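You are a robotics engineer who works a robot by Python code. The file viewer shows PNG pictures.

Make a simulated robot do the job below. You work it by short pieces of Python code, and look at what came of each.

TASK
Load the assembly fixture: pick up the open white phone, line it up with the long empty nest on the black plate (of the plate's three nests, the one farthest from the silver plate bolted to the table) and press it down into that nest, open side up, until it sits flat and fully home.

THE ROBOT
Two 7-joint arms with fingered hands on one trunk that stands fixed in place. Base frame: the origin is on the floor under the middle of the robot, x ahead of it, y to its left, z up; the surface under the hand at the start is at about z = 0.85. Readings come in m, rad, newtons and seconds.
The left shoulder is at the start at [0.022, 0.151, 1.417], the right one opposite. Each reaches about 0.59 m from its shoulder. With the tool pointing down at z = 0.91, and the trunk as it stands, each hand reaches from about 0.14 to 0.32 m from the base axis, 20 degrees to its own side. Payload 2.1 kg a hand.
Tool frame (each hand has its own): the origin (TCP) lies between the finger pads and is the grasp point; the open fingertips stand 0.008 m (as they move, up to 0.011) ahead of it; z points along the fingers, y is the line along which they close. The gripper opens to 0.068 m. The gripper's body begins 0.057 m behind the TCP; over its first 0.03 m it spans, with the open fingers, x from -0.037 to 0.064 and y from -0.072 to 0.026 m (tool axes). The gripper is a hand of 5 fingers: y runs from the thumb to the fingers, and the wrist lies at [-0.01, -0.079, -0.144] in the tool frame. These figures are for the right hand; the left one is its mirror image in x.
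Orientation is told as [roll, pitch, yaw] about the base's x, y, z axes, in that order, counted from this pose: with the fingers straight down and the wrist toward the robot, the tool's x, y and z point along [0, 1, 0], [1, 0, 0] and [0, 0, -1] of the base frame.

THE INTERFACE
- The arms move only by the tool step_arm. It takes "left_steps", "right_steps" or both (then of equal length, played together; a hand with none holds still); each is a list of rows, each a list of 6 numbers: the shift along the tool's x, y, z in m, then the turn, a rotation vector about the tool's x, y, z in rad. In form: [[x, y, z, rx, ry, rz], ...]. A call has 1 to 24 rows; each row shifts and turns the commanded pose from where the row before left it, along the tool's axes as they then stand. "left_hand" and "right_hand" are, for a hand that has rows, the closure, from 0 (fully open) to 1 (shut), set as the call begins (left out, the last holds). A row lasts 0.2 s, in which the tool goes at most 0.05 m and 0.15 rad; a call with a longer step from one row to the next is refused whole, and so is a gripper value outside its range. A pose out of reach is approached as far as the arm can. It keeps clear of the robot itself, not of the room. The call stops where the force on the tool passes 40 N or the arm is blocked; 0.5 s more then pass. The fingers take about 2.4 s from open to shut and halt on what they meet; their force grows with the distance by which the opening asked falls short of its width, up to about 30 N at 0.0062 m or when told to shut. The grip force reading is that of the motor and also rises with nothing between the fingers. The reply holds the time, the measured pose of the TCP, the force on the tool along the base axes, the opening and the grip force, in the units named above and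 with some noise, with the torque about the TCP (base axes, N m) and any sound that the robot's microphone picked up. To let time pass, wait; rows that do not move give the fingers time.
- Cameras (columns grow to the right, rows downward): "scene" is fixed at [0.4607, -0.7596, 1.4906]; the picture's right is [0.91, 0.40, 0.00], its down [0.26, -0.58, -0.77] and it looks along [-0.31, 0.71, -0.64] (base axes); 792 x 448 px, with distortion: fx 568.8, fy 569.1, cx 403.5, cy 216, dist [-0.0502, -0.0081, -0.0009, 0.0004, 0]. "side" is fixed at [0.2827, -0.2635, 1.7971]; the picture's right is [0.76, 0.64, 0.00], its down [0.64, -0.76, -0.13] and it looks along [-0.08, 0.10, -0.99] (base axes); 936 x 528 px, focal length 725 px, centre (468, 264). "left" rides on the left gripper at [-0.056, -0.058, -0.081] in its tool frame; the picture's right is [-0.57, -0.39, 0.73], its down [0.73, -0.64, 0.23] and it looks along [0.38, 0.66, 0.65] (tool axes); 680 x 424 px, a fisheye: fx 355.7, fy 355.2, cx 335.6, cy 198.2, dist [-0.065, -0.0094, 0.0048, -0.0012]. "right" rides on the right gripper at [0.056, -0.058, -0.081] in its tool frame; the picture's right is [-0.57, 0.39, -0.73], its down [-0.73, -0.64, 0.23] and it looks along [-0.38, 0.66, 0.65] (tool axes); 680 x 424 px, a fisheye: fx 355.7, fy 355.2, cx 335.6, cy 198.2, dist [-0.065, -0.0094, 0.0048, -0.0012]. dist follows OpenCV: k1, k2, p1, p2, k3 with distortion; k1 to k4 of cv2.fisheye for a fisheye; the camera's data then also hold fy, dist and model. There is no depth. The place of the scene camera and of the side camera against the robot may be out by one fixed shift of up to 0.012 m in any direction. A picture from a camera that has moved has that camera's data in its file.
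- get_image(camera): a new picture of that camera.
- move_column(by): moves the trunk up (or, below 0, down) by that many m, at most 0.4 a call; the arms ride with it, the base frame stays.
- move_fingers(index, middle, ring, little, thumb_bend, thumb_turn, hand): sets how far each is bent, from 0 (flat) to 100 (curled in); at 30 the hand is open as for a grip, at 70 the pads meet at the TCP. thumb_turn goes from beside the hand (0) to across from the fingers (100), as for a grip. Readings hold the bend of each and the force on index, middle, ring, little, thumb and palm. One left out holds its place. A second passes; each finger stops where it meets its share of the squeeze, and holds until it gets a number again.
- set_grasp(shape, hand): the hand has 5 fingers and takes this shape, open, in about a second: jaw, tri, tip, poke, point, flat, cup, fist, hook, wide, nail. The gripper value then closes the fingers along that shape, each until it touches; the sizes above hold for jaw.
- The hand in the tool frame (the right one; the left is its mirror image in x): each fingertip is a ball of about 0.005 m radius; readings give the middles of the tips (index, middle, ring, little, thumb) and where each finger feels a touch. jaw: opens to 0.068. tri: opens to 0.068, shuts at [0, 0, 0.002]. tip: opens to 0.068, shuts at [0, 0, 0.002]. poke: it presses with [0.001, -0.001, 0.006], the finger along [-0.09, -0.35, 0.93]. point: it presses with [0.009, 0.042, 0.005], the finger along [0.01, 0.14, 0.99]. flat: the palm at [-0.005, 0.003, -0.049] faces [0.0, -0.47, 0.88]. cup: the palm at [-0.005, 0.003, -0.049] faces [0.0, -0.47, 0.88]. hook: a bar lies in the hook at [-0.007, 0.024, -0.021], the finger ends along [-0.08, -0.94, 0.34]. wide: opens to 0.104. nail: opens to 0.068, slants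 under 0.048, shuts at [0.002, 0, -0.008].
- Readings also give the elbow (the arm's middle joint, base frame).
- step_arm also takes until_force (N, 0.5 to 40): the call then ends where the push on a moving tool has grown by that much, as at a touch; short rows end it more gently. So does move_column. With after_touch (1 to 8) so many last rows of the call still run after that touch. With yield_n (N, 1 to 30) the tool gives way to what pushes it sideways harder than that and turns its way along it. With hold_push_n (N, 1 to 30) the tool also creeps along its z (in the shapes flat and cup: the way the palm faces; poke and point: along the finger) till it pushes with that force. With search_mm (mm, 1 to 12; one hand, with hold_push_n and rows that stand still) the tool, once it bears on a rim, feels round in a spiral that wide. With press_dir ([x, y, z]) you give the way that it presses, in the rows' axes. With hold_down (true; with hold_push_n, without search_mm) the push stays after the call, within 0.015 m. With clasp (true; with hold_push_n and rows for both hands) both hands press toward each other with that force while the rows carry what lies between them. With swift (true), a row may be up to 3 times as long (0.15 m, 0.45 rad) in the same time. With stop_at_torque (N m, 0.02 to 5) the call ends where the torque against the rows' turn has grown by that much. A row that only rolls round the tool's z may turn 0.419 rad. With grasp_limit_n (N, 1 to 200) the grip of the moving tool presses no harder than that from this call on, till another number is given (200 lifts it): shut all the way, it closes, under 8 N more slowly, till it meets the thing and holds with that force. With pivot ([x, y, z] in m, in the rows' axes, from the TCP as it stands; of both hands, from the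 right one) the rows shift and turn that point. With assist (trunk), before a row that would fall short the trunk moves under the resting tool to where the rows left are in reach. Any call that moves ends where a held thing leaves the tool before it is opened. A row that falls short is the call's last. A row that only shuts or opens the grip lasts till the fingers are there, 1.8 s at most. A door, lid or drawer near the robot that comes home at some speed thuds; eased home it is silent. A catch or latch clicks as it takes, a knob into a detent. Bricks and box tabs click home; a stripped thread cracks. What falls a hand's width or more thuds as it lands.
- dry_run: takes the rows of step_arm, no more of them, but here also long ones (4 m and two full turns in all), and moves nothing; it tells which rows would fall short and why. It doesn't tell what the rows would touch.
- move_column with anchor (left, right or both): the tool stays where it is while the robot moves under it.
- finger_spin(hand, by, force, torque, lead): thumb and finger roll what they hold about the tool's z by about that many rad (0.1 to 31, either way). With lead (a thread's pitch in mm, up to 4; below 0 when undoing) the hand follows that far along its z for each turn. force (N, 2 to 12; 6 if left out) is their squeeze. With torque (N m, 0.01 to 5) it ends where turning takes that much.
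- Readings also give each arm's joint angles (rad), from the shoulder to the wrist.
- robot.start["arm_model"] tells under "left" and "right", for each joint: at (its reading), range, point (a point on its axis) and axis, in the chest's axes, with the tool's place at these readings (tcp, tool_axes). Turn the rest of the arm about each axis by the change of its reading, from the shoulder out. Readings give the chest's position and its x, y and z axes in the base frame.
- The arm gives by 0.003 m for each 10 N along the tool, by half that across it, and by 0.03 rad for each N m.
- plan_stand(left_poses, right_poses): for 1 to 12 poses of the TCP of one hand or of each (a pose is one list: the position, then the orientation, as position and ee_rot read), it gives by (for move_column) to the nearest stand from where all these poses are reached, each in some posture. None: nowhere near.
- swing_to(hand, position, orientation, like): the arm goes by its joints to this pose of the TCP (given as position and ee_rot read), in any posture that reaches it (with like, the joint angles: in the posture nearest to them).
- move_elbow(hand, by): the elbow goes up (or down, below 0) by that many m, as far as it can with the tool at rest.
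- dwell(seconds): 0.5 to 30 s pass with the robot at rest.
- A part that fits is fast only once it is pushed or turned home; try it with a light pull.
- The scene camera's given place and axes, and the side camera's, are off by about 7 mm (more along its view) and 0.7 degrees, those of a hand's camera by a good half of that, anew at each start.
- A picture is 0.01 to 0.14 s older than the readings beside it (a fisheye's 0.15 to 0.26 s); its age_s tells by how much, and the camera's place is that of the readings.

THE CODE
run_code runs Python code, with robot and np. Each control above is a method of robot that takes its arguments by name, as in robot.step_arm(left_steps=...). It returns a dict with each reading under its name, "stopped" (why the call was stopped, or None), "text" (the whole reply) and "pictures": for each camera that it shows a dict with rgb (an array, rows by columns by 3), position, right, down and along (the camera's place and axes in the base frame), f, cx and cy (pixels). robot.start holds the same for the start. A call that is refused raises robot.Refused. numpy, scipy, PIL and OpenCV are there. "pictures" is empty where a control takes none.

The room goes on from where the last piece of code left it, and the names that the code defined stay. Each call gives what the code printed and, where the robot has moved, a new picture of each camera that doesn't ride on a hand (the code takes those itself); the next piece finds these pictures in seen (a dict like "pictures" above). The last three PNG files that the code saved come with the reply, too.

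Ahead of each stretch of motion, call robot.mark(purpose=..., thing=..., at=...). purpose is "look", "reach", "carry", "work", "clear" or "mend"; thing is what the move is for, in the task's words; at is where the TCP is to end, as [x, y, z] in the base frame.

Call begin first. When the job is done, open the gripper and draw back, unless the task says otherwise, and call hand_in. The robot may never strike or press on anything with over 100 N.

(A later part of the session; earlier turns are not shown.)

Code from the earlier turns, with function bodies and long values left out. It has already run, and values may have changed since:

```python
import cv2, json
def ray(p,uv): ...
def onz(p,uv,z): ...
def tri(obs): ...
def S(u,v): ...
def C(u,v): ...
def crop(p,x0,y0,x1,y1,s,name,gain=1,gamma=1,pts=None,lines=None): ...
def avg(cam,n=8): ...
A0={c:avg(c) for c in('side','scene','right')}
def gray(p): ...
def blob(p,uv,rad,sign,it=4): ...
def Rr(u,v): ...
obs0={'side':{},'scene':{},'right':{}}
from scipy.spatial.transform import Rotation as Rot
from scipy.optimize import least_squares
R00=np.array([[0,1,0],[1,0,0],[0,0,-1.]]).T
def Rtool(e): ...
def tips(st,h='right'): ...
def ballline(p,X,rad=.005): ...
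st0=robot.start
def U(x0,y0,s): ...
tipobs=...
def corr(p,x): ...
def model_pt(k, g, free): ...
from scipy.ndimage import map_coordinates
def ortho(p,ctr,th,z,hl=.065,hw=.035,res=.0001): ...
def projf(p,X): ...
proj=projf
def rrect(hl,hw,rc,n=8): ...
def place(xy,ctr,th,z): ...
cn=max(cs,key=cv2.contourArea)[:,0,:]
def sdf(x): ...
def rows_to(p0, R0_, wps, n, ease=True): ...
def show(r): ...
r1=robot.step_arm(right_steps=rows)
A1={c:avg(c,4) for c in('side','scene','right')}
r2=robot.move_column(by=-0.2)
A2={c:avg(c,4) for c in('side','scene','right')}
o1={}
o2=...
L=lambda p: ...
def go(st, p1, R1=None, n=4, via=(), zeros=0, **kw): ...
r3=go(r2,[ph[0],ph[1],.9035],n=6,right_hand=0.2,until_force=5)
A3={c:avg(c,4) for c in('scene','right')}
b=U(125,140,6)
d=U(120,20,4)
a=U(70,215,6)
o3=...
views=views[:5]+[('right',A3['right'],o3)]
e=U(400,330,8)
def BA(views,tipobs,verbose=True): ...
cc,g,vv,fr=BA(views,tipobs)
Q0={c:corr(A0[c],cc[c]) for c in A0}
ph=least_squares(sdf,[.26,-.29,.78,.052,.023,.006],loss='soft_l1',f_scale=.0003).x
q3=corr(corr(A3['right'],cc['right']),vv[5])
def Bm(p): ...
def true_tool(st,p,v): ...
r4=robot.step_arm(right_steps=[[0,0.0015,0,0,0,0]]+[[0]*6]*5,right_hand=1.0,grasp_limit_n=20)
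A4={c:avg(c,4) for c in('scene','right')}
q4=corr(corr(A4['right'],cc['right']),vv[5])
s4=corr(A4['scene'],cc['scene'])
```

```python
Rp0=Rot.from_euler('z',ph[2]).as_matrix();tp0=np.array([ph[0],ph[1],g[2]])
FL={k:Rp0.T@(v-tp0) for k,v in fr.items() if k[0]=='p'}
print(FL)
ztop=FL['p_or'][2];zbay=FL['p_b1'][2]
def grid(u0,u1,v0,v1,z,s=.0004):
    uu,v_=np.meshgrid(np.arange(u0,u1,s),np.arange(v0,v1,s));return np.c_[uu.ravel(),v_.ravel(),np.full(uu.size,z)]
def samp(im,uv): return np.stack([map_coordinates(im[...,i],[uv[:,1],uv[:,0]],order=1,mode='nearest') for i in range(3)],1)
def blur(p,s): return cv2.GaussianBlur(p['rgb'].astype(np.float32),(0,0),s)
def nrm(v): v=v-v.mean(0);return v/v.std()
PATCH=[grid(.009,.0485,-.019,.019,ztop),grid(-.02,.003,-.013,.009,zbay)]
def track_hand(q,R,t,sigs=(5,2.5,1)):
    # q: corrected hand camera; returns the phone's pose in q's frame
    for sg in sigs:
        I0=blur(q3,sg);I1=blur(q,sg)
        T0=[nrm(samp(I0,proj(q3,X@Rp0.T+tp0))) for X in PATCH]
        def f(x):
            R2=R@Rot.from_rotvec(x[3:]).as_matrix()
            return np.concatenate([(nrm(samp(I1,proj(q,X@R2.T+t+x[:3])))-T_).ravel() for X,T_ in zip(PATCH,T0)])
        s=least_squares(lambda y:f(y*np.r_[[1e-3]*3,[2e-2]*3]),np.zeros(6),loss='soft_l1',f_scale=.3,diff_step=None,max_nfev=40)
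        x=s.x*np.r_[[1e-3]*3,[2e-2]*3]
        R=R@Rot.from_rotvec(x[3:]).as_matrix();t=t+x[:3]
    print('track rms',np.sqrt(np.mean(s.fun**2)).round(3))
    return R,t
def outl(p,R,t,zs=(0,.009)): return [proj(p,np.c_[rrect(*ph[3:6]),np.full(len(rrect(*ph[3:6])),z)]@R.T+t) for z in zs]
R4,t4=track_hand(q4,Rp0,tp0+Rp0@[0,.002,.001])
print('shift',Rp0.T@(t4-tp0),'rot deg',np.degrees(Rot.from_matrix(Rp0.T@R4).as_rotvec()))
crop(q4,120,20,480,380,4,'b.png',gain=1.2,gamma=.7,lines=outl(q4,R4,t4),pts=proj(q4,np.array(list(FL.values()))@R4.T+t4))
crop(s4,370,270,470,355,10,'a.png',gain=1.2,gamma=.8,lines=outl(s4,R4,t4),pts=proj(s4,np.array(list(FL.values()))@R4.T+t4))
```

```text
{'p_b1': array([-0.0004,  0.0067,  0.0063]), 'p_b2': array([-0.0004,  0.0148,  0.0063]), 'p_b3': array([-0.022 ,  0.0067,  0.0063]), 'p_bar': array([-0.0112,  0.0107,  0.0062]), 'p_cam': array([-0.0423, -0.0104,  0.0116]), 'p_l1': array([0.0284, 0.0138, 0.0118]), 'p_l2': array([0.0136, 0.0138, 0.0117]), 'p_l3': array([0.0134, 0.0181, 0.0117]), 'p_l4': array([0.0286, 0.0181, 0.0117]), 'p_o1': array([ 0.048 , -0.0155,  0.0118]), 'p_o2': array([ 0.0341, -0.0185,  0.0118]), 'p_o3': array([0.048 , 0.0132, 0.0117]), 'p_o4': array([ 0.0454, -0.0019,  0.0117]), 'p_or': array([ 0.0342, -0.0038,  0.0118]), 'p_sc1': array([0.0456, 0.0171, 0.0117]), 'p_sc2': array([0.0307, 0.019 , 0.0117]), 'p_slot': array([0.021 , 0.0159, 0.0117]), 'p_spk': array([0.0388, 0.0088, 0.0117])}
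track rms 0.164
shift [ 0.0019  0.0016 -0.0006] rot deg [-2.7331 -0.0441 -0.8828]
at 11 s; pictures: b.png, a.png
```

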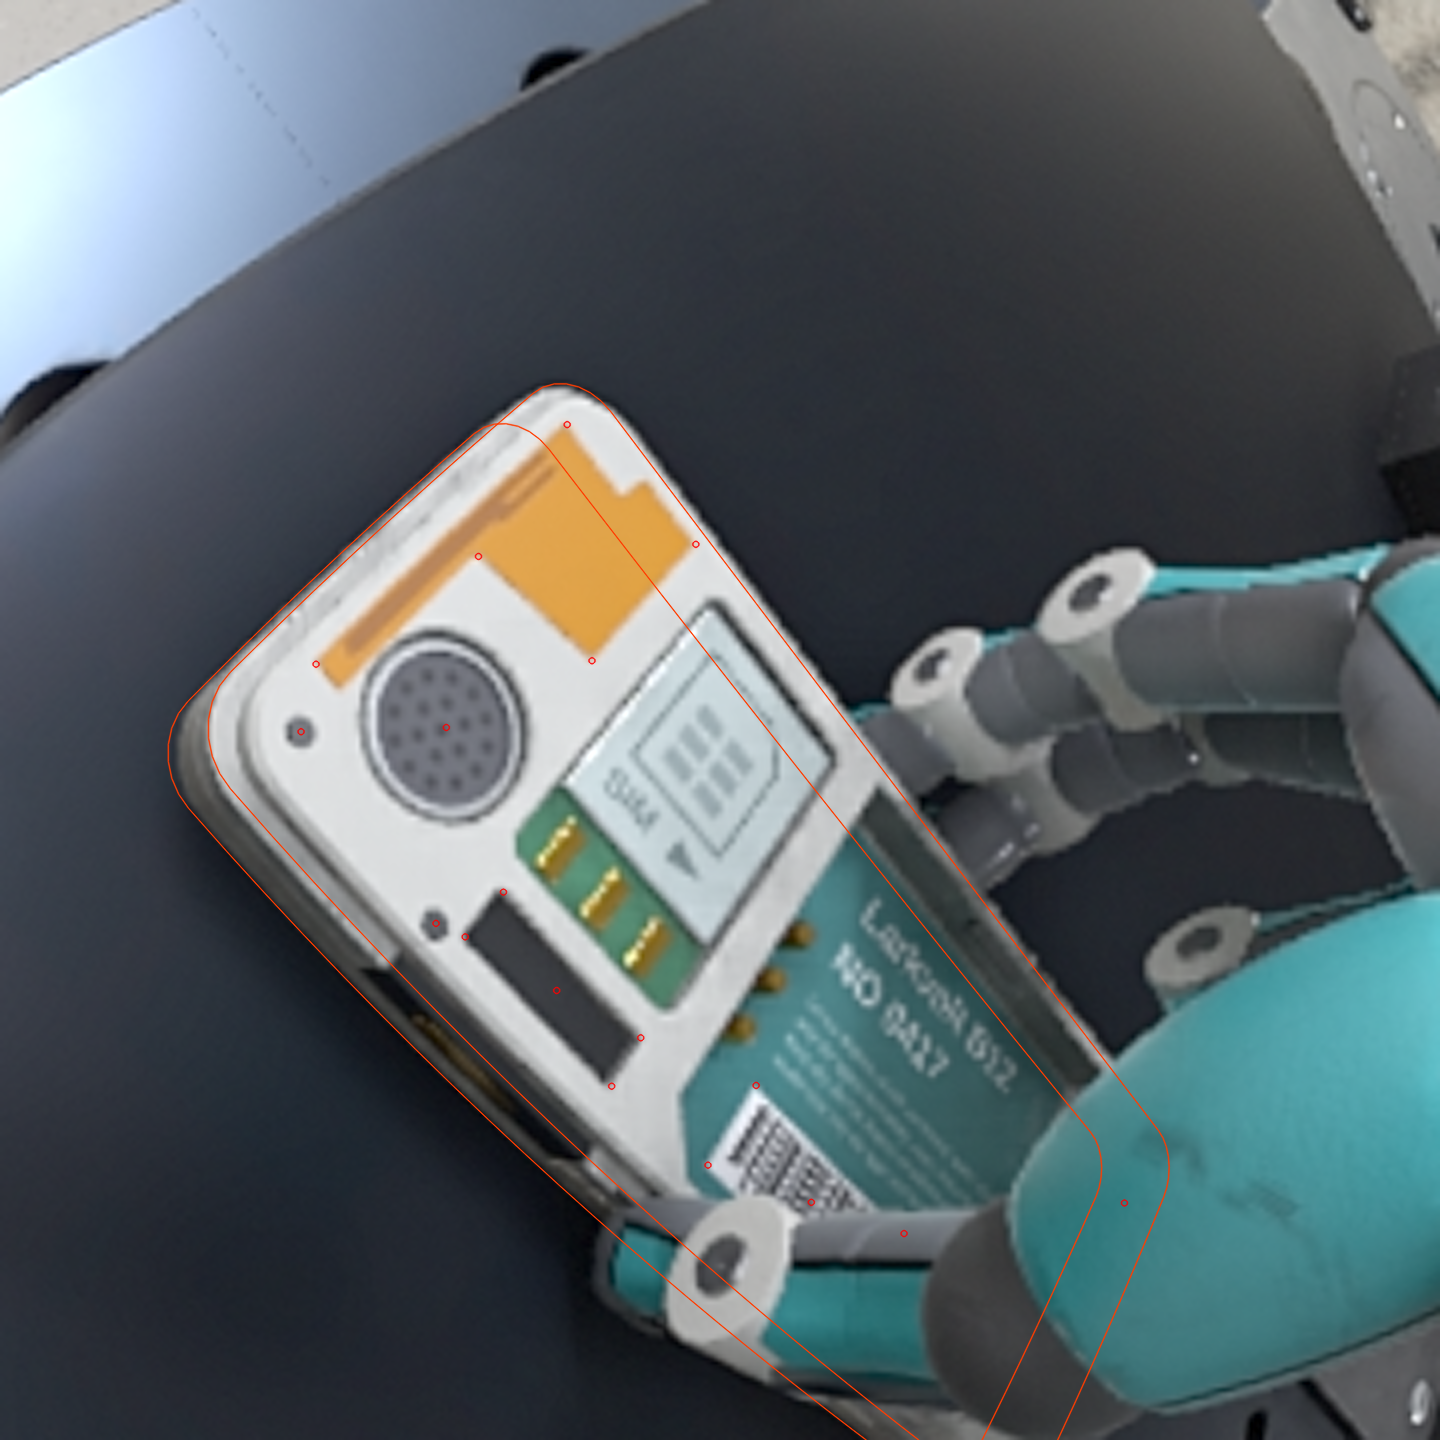

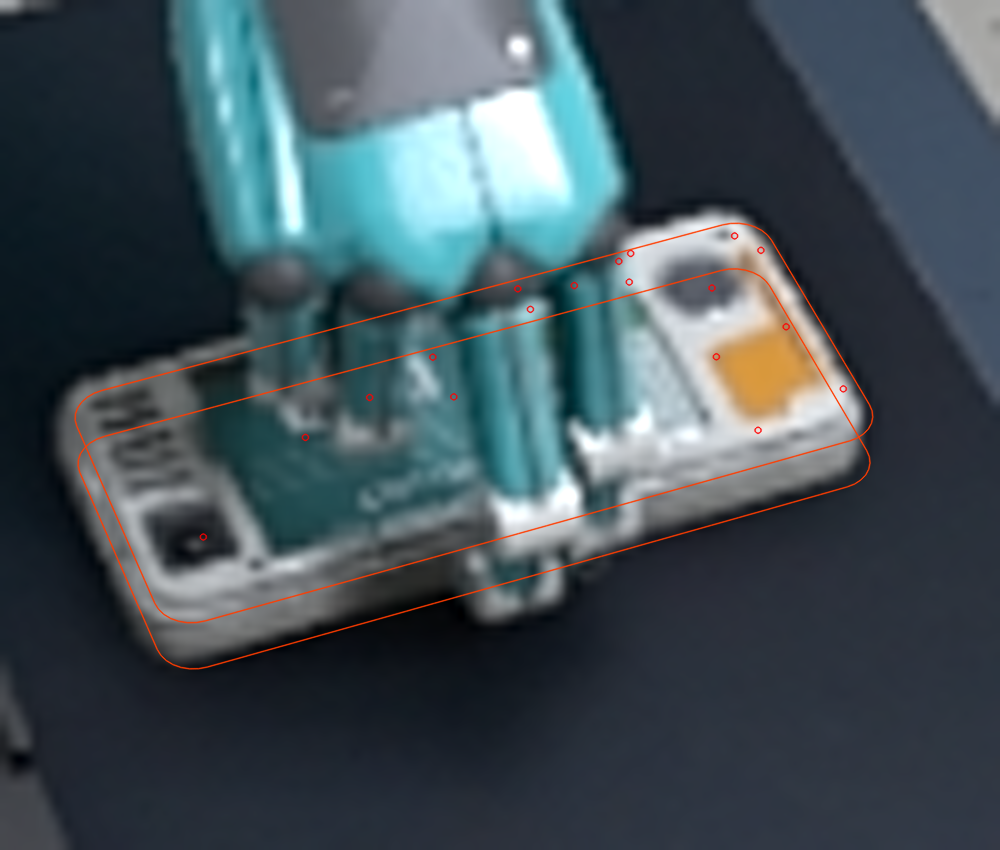

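```python
Rn=Rot.from_euler('z',g[3]).as_matrix();tn=np.array(g[:3])+Rn@[g[10],g[11],0]
print(tn)
robot.mark(purpose='carry',thing='open white phone',at=[float(tn[0]),float(tn[1]),0.921])
r5=robot.step_arm(right_steps=[[0,0,-z,0,0,0] for z in(.002,.004,.006,.007,.006)]);show(r5)
A5={c:avg(c,4) for c in('scene','side','right')}
q5=corr(A5['right'],cc['right']);s5=corr(A5['scene'],cc['scene'])
def carry_pose(qa,qb,R,t):
    D=Bm(qb)@Bm(qa).T;return D@R,qb['position']+D@(t-qa['position'])
R5,t5=track_hand(q5,*carry_pose(q4,q5,R4,t4))
print('shift',Rp0.T@(t5-tp0),'rot deg',np.degrees(Rot.from_matrix(Rp0.T@R5).as_rotvec()))
crop(q5,120,20,480,380,4,'b.png',gain=1.2,gamma=.7,lines=outl(q5,R5,t5),pts=proj(q5,np.array(list(FL.values()))@R5.T+t5))
crop(s5,370,260,470,345,10,'a.png',gain=1.2,gamma=.8,lines=outl(s5,R5,t5),pts=proj(s5,np.array(list(FL.values()))@R5.T+t5))
```

```text
[ 0.2015 -0.4126  0.8938]
stopped None t 12.0
  right_position [0.26, -0.2904, 0.9282]
  right_ee_rot [0.001, -0.001, -0.782]
  right_force [0.9, 0.1, -0.5]
  right_torque [0.01, 0.02, 0.0]
  right_width 0.0309
  right_grasp_force 19.7
  right_shape tri
  right_bend [49.0, 50.0, 100.0, 100.0, 53.0, 100.0]
  right_finger forces [9.4, 9.0, 0.0, 0.1, 19.5, 0.1]
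  right_fingertips [[0.0057, 0.0225, 0.003], [-0.0073, 0.0219, 0.001], [-0.0163, -0.0051, -0.0436], [-0.0242, -0.0048, -0.0466], [-0.0006, -0.0265, 0.0022]]
  right_touch [[0.0056, 0.0195, 0.0033], [-0.0071, 0.0196, 0.0026], None, None, [-0.0001, -0.0244, 0.0027]]
  right_joint angles [-0.216, 0.314, 0.272, 2.203, -0.028, -1.494, 0.681]
  right_elbow [0.0038, -0.2218, 1.0115]
scene [0. 0. 0.] [0. 0. 0.]
side [0. 0. 0.] [0. 0. 0.]
right [0. 0. 0.] [0. 0. 0.]
track rms 0.177
shift [-0.0005  0.0016  0.0233] rot deg [-3.3599  0.6904 -0.7699]
at 12 s; pictures: scene, side, b.png, a.png
```

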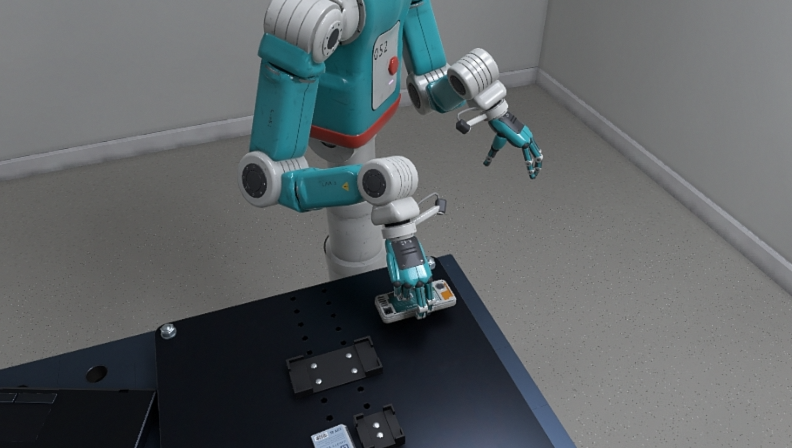

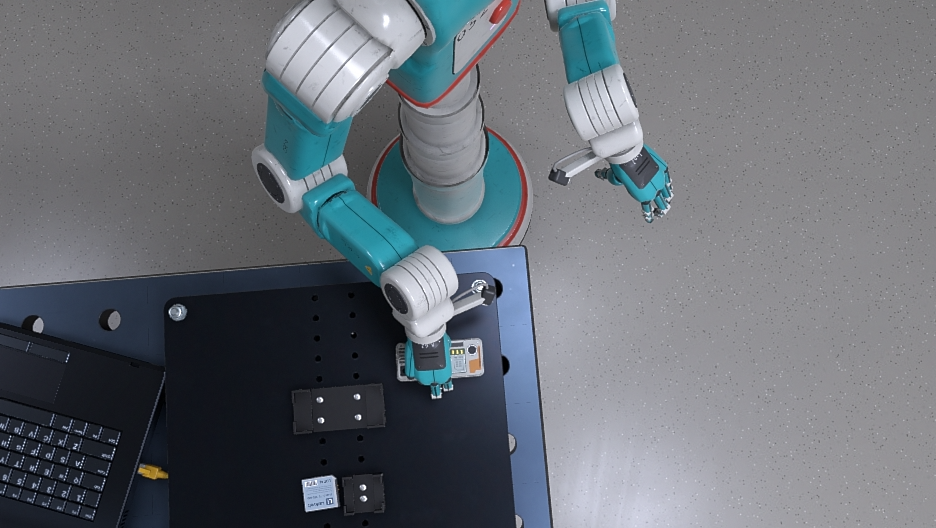

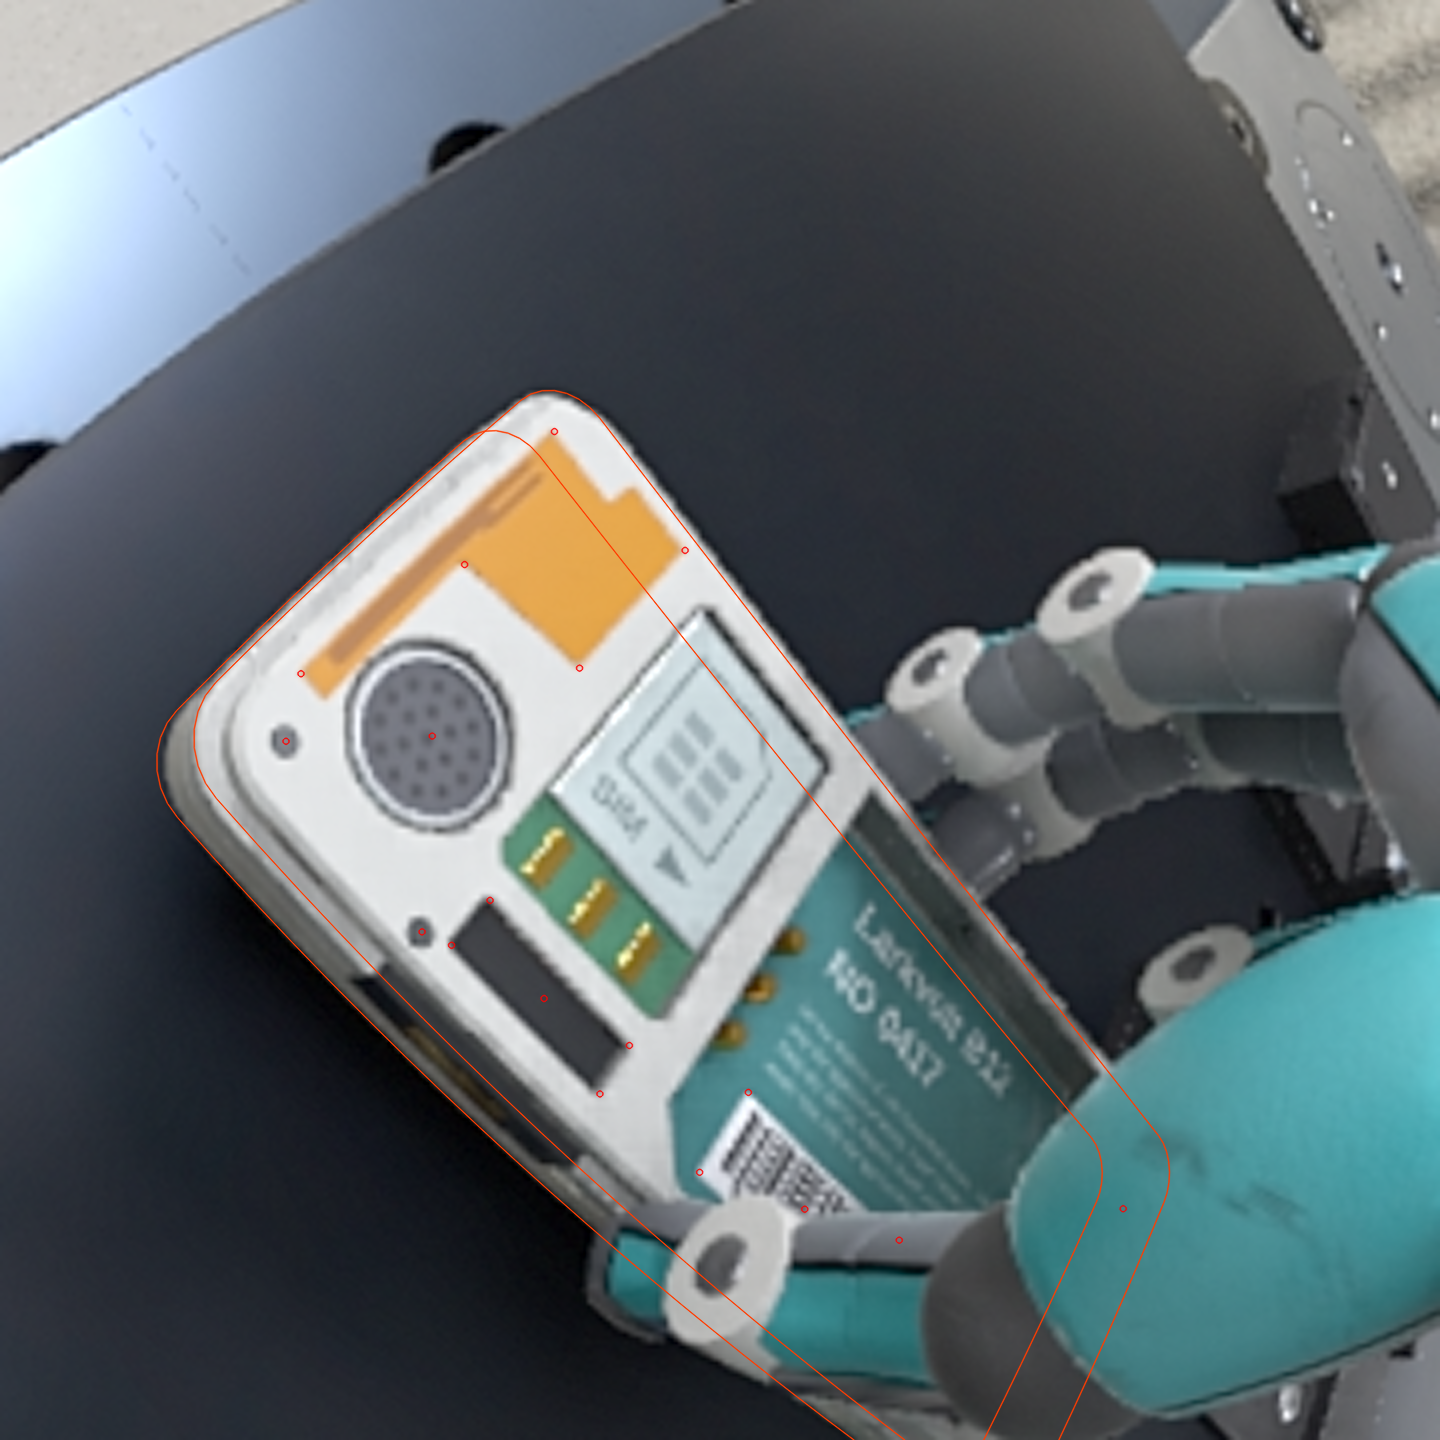

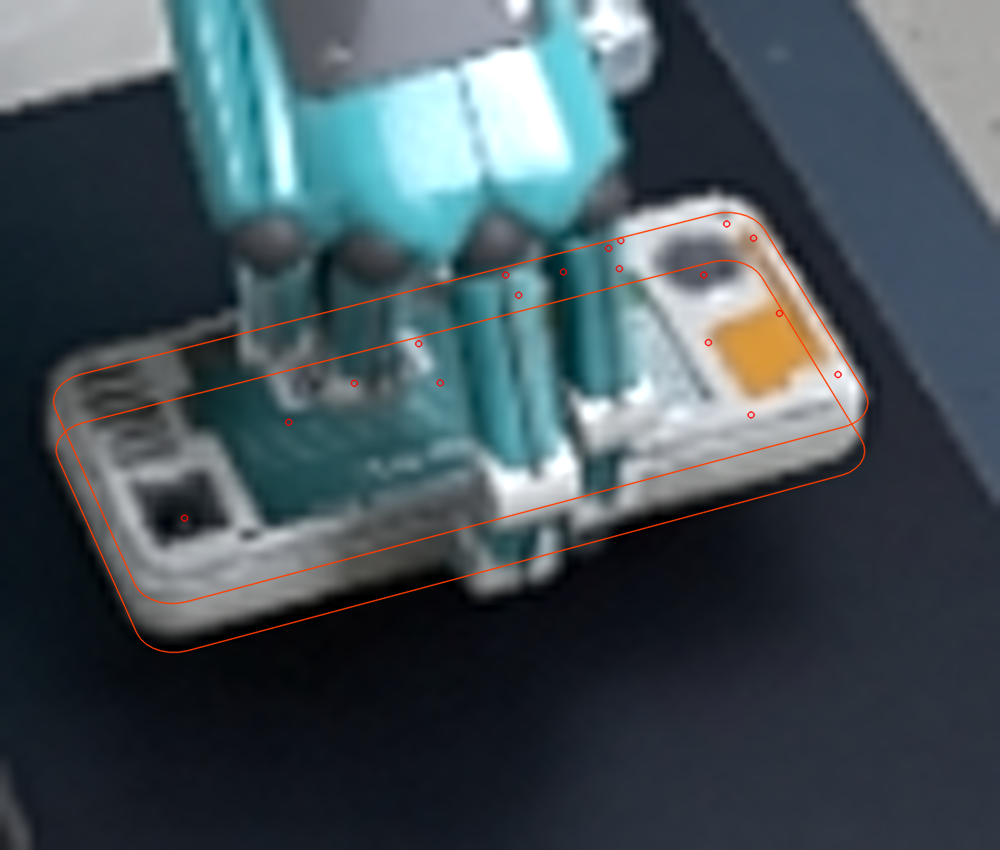

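```python
PS=[grid(.027,.050,-.0215,.0215,ztop,.0006),grid(-.050,-.034,-.0215,.0215,ztop,.0006)]
def track_fixed(A,R,t,cams=('scene','side'),patches=None,wrot=.003,sigs=(1.5,.7)):
    Rprior=R.copy()
    for sg in sigs:
        items=[]
        for c in cams:
            q=corr(A[c],cc[c]);I0=blur(Q0[c],sg);I1=blur(q,sg)
            for X in (patches or {}).get(c,PS): items.append((q,I1,X,nrm(samp(I0,proj(Q0[c],X@Rp0.T+tp0)))))
        sc_=np.r_[[1e-3]*3,[2e-2]*3]
        def f(y,det=False):
            x=y*sc_;R2=R@Rot.from_rotvec(x[3:]).as_matrix()
            o=[(nrm(samp(I1,proj(q,X@R2.T+t+x[:3])))-T_).ravel() for q,I1,X,T_ in items]
            if det: print([np.sqrt(np.mean(a**2)).round(2) for a in o])
            return np.concatenate(o+[np.tile(Rot.from_matrix(Rprior.T@R2).as_rotvec()/wrot*.1,200)])
        s=least_squares(f,np.zeros(6),loss='soft_l1',f_scale=.3,max_nfev=40);x=s.x*sc_
        if sg==sigs[-1]: f(s.x,True)
        R=R@Rot.from_rotvec(x[3:]).as_matrix();t=t+x[:3]
    return R,t
def samp(im,uv): return np.stack([map_coordinates(im[...,i],[uv[:,1],uv[:,0]],order=1,mode='nearest',output=np.float64) for i in range(3)],1)
R5,t5=track_hand(q5,R5,t5)
print('hand',Rp0.T@(t5-tp0),'rot deg',np.degrees(Rot.from_matrix(Rp0.T@R5).as_rotvec()))
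PSs={'side':[PS[0],grid(-.052,-.044,-.0215,.0215,ztop,.0006)]}
Rf,tf=track_fixed(A5,R5,t5,patches=PSs,wrot=1)
print('fixed free',Rp0.T@(tf-tp0),'rot deg',np.degrees(Rot.from_matrix(Rp0.T@Rf).as_rotvec()))
Rf,tf=track_fixed(A5,R5,t5,patches=PSs)
print('fixed',Rp0.T@(tf-tp0),'rot deg',np.degrees(Rot.from_matrix(Rp0.T@Rf).as_rotvec()))
crop(s5,370,260,470,345,10,'a.png',gain=1.2,gamma=.8,lines=outl(s5,Rf,tf),pts=proj(s5,np.array(list(FL.values()))@Rf.T+tf))
def plan_phone(st,R,t,Rd,td):
    D=Rd@R.T;p0=np.array(st['right_position'])
    return td+D@(p0-t),D@Rtool(st['right_ee_rot'])
p6,Rt6=plan_phone(r5,Rf,tf,Rn,tn+[0,0,.019]);p5=np.array(r5['right_position'])
rows=rows_to(p5,Rtool(r5['right_ee_rot']),([p5+(p6-p5)*.25+[0,0,.008],p5+(p6-p5)*.8+[0,0,.008],p6],Rt6),10)
print(p6,robot.dry_run(right_steps=rows)['text'])
```

```text
track rms 0.177
hand [-0.0005  0.0016  0.0232] rot deg [-3.3612  0.6915 -0.7703]
[np.float64(0.28), np.float64(0.96), np.float64(0.24), np.float64(0.79)]
fixed free [-0.0004  0.0029  0.024 ] rot deg [-3.769   0.5531 -0.7371]
[np.float64(0.28), np.float64(0.97), np.float64(0.24), np.float64(0.79)]
fixed [-0.0004  0.0029  0.024 ] rot deg [-3.4988  0.6397 -0.7229]
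[ 0.2044 -0.4148  0.923 ] every row is in reach
right fingertips at the last pose, as now bent (base frame): [[0.225, -0.426, 0.918], [0.216, -0.435, 0.919], [0.192, -0.425, 0.965], [0.188, -0.432, 0.968], [0.187, -0.397, 0.922]]
at 12 s; pictures: scene, side, a.png
```

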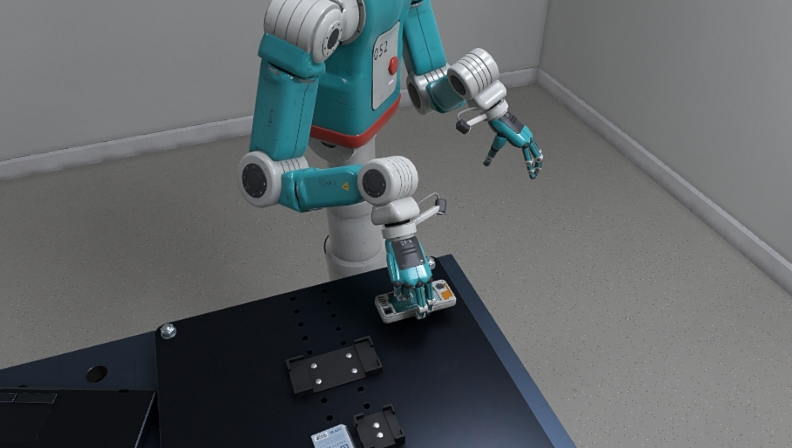

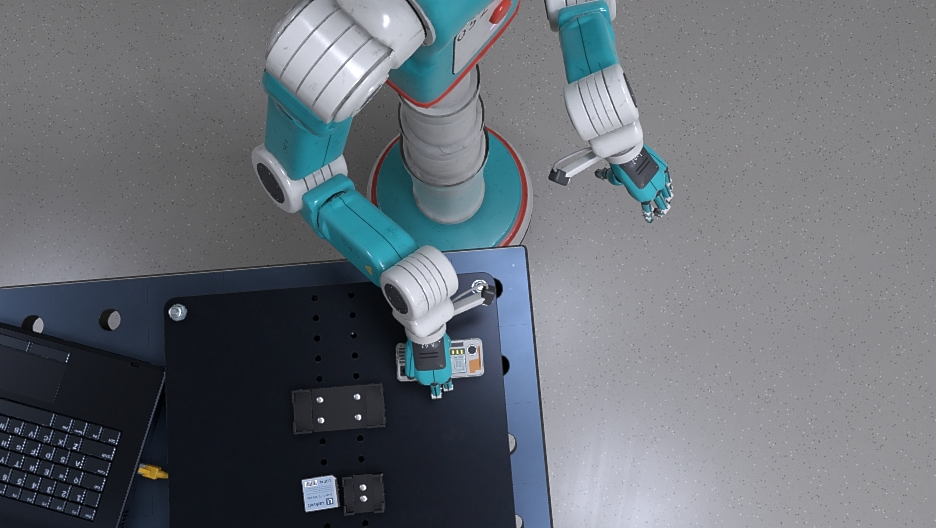

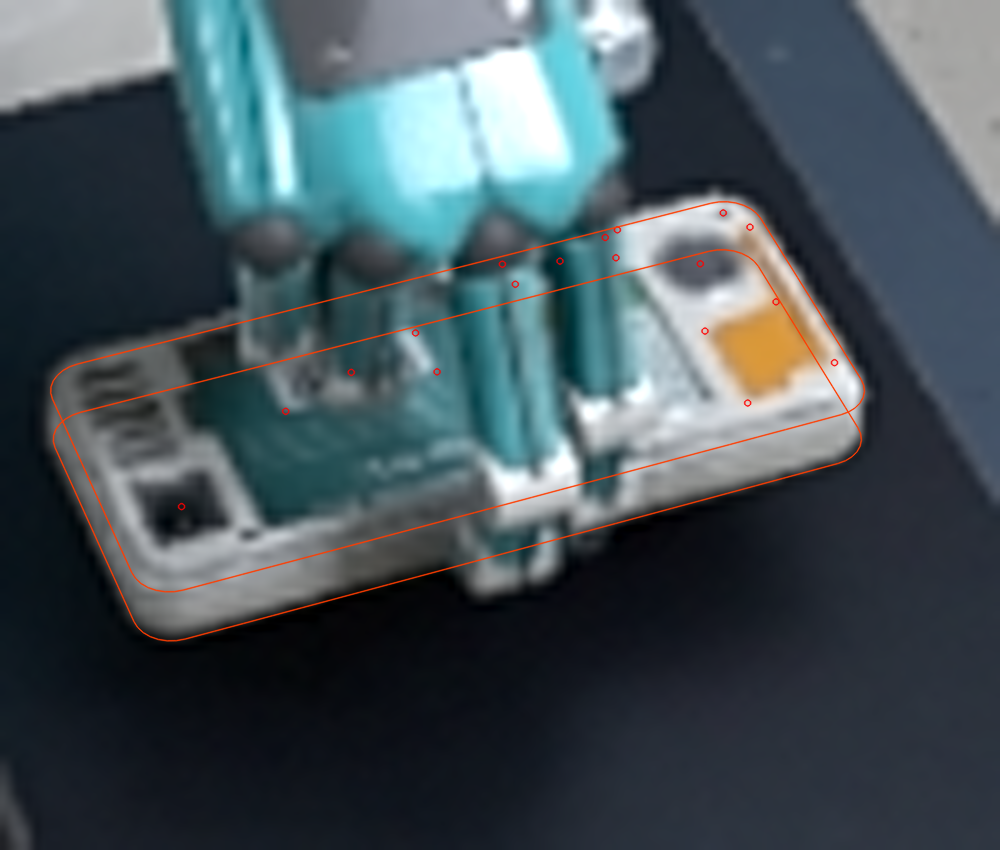

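```python
robot.mark(purpose='carry',thing='open white phone',at=[float(x) for x in p6])
r6=robot.step_arm(right_steps=rows);show(r6)
A6={c:avg(c,6) for c in('scene','side','right')}
q6=corr(A6['right'],cc['right']);s6=corr(A6['scene'],cc['scene']);d6=corr(A6['side'],cc['side'])
R6,t6=track_hand(q6,*carry_pose(q5,q6,R5,t5))
def rel(n,R,t): print(n,'mm',(Rn.T@(t-tn)*1000).round(2),'deg',np.degrees(Rot.from_matrix(Rn.T@R).as_rotvec()).round(2))
rel('hand',R6,t6)
Rf,tf=track_fixed(A6,R6,t6,patches=PSs,wrot=1);rel('fixed free',Rf,tf)
Rf,tf=track_fixed(A6,R6,t6,patches=PSs);rel('fixed',Rf,tf)
def nestl(p): return [proj(p,np.c_[rrect(g[7],g[8],1e-5),np.full(len(rrect(g[7],g[8],1e-5)),g[9])]@Rn.T+tn)]
crop(q6,120,64,480,424,4,'b.png',gain=1.2,gamma=.6,pts=[proj(q6,model_pt(k,g,fr))[0] for k in obs0['scene'] if k[0] in 'hn'])
crop(s6,275,305,395,405,10,'a.png',gain=1.2,gamma=.6,lines=outl(s6,Rf,tf))
crop(d6,275,365,395,455,10,'c.png',gain=1.2,gamma=.6,lines=outl(d6,Rf,tf))
```

```text
stopped None t 14.7
  right_position [0.2041, -0.415, 0.923]
  right_ee_rot [0.01, 0.059, -0.77]
  right_force [-0.4, 1.2, -0.4]
  right_torque [-0.02, 0.02, 0.0]
  right_width 0.0306
  right_grasp_force 20.2
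  right_shape tri
  right_bend [49.0, 49.0, 100.0, 100.0, 55.0, 100.0]
  right_finger forces [9.2, 9.2, 0.0, 0.0, 19.3, 0.1]
  right_fingertips [[0.0049, 0.0222, 0.0031], [-0.0033, 0.0224, 0.0023], [-0.0151, -0.0039, -0.0433], [-0.0238, -0.0023, -0.0473], [-0.0007, -0.0264, 0.0026]]
  right_touch [[0.005, 0.0199, 0.0027], [-0.004, 0.0198, 0.003], None, None, [-0.0012, -0.0233, 0.003]]
  right_joint angles [-0.398, 0.508, 0.75, 1.89, 0.499, -1.248, 0.342]
  right_elbow [-0.0329, -0.2705, 1.0454]
scene [0. 0. 0.] [0. 0. 0.]
side [0. 0. 0.] [0. 0. 0.]
right [0. 0. 0.] [0. 0. 0.]
track rms 0.252
hand mm [-0.37 -0.33 19.9 ] deg [0.33 0.72 2.  ]
[np.float64(0.25), np.float64(0.88), np.float64(0.33), np.float64(1.27)]
fixed free mm [-0.43 -0.58 19.68] deg [-0.06  1.29  2.31]
[np.float64(0.24), np.float64(0.88), np.float64(0.33), np.float64(1.28)]
fixed mm [-0.37 -0.35 19.41] deg [0.18 0.9  2.03]
at 15 s; pictures: scene, side, b.png, a.png, c.png
```

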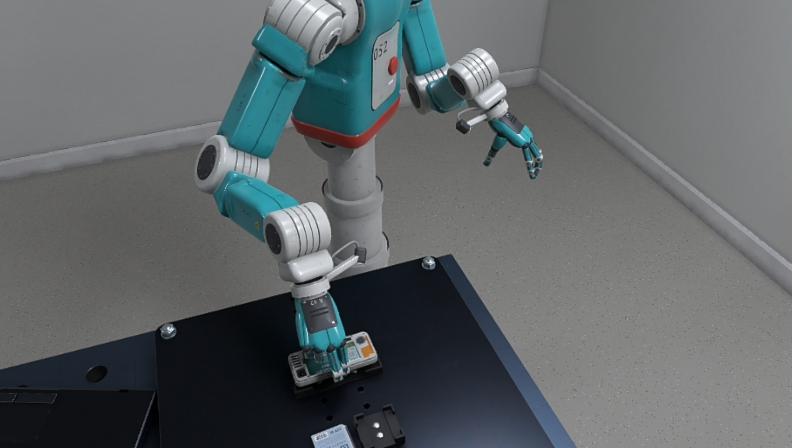

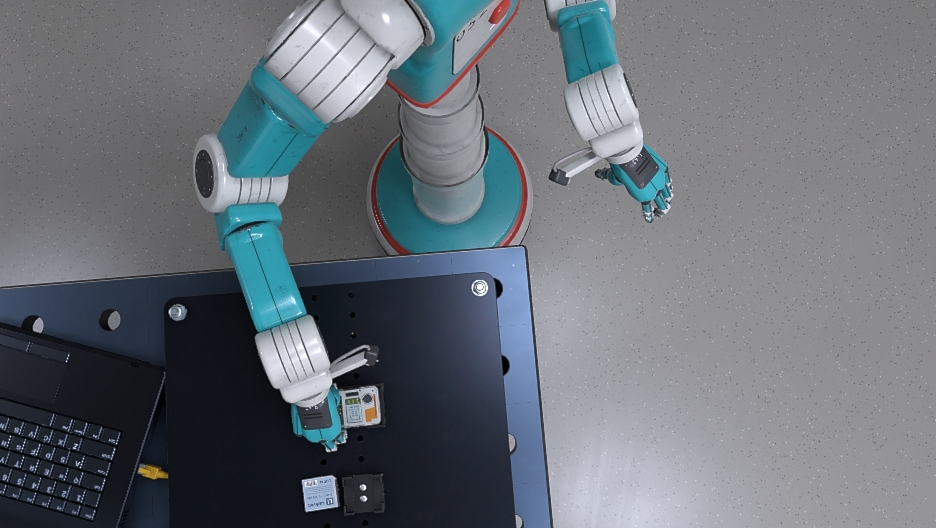

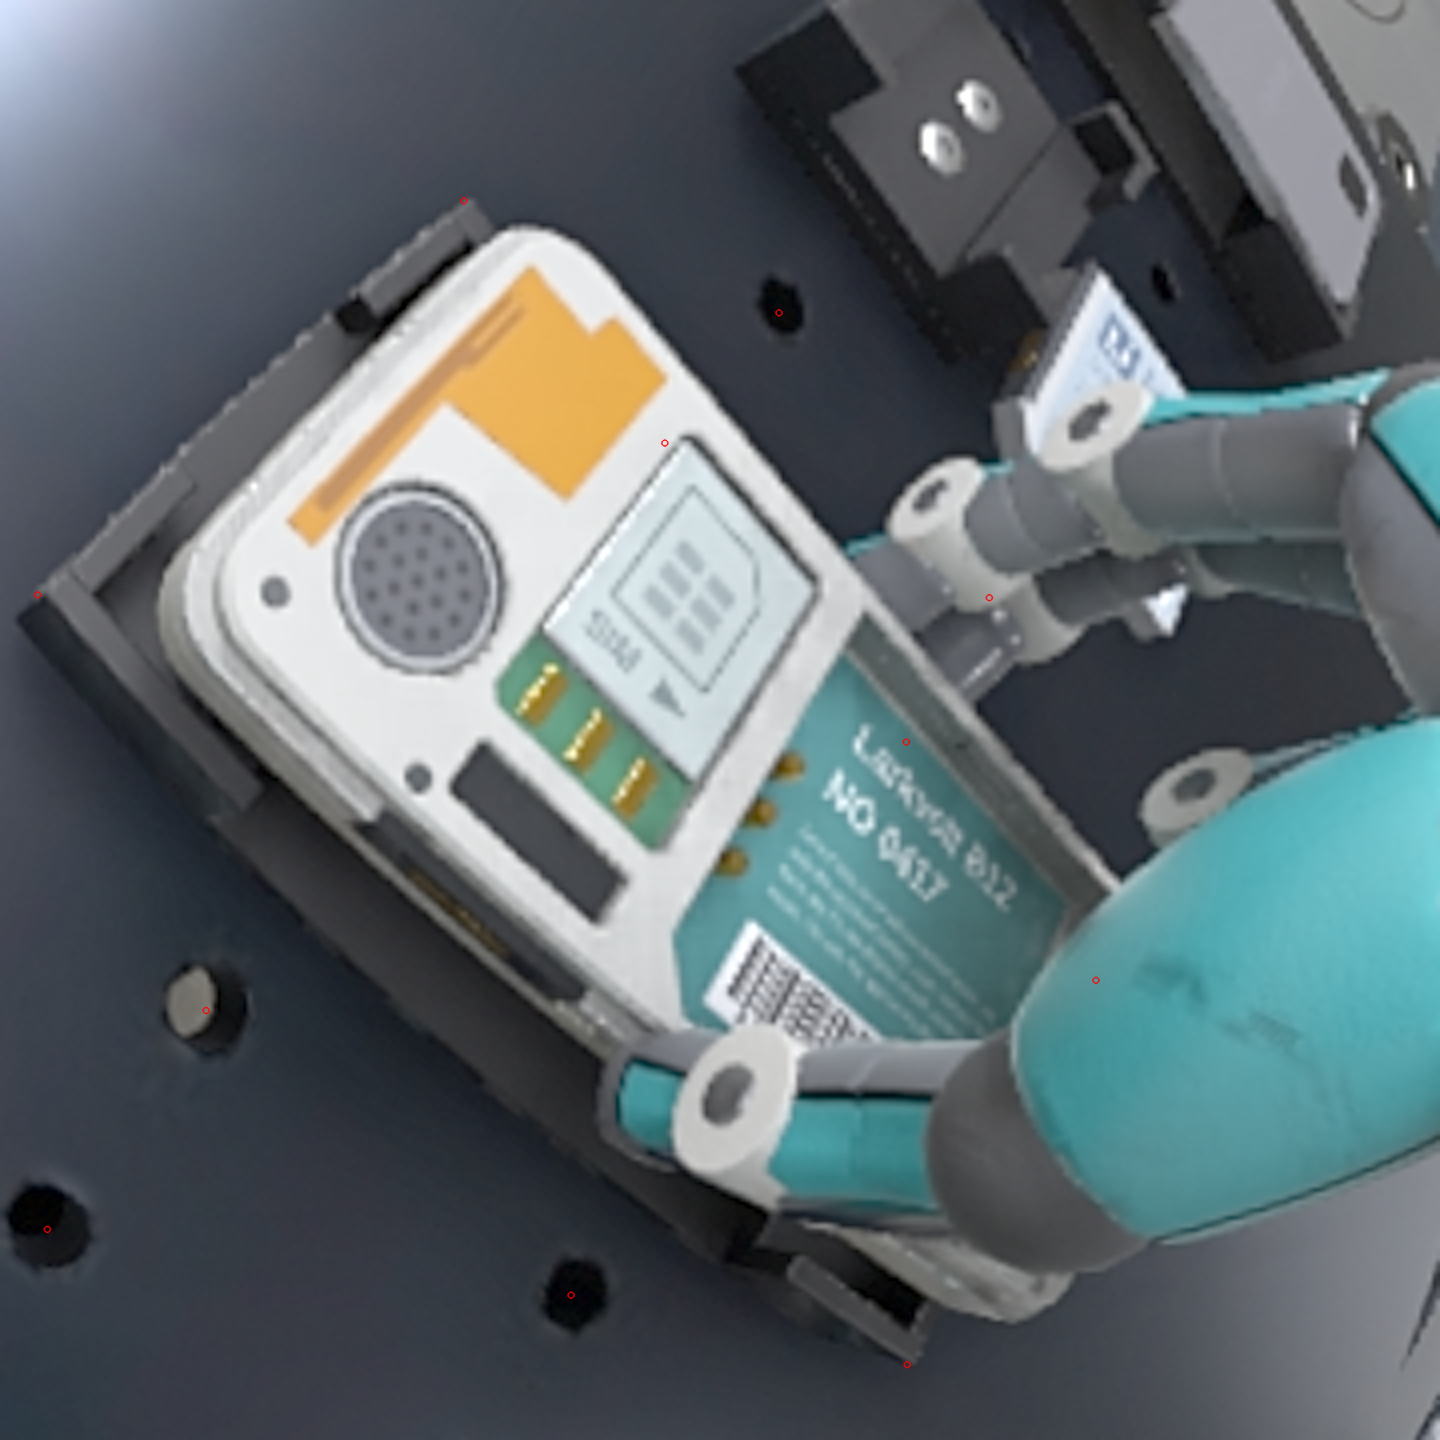

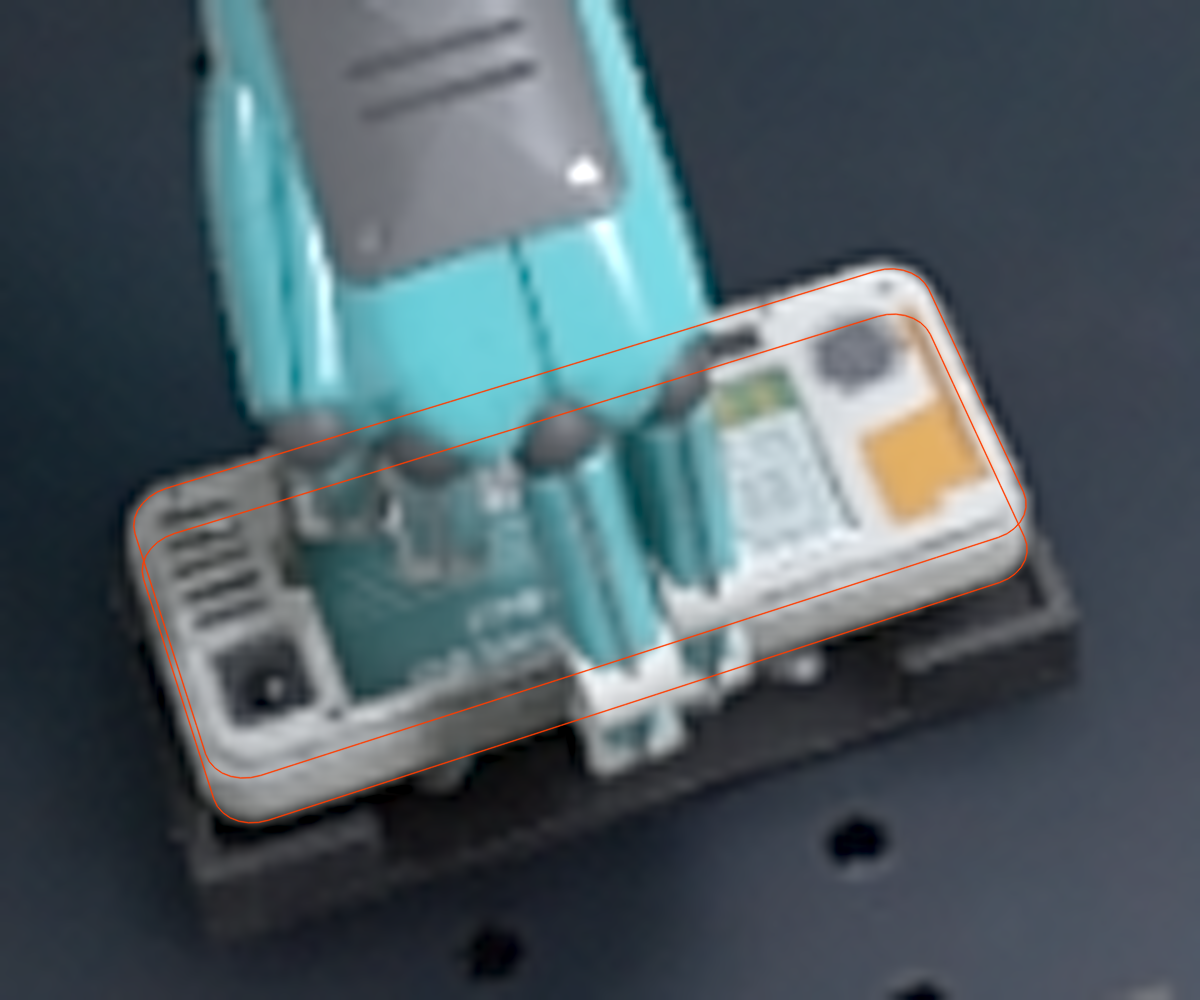

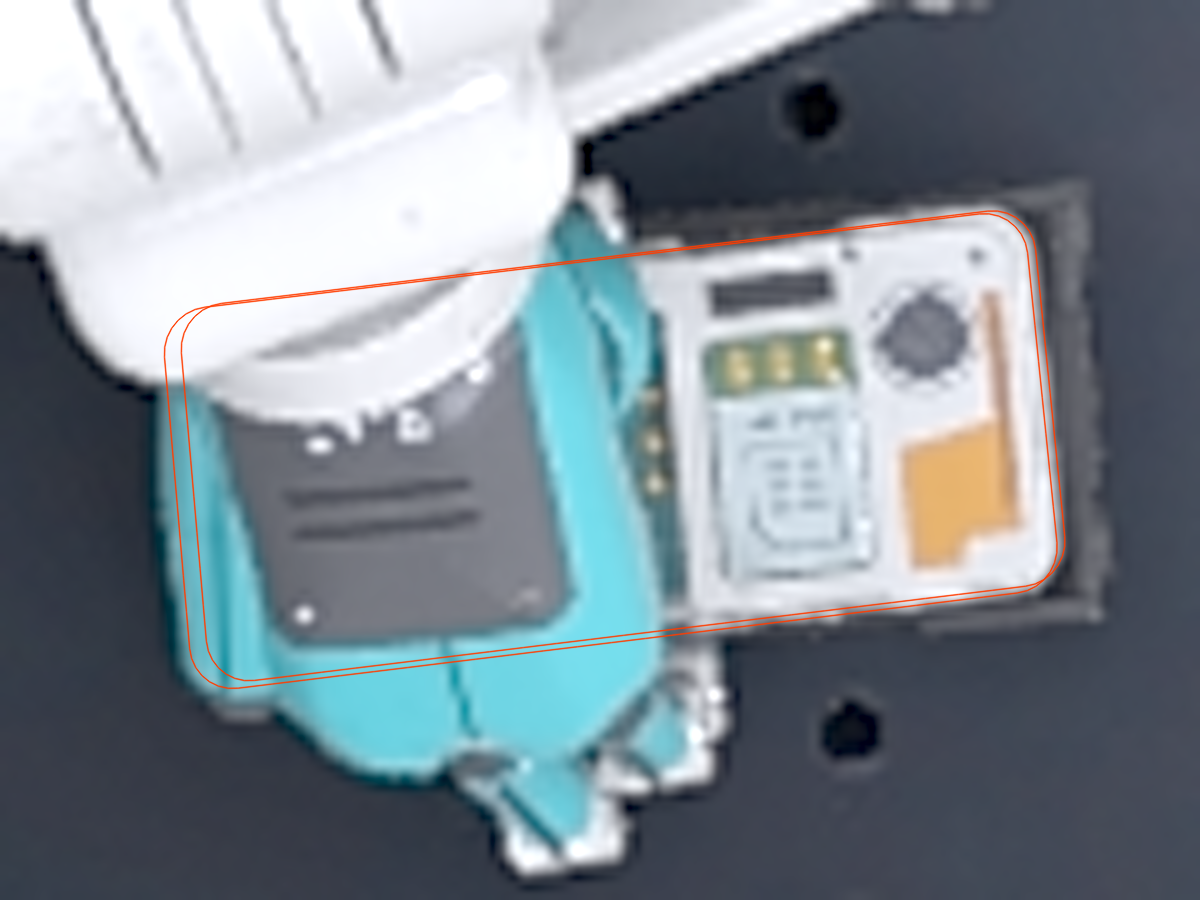

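```python
crop(q6,115,165,205,285,10,'a.png',gain=2.2,gamma=.8)
crop(q6,170,100,270,190,12,'b.png',gain=2.2,gamma=.8)
crop(q6,245,350,395,420,9,'c.png',gain=2.5,gamma=.8)
```

```text
at 15 s; pictures: a.png, b.png, c.png
```

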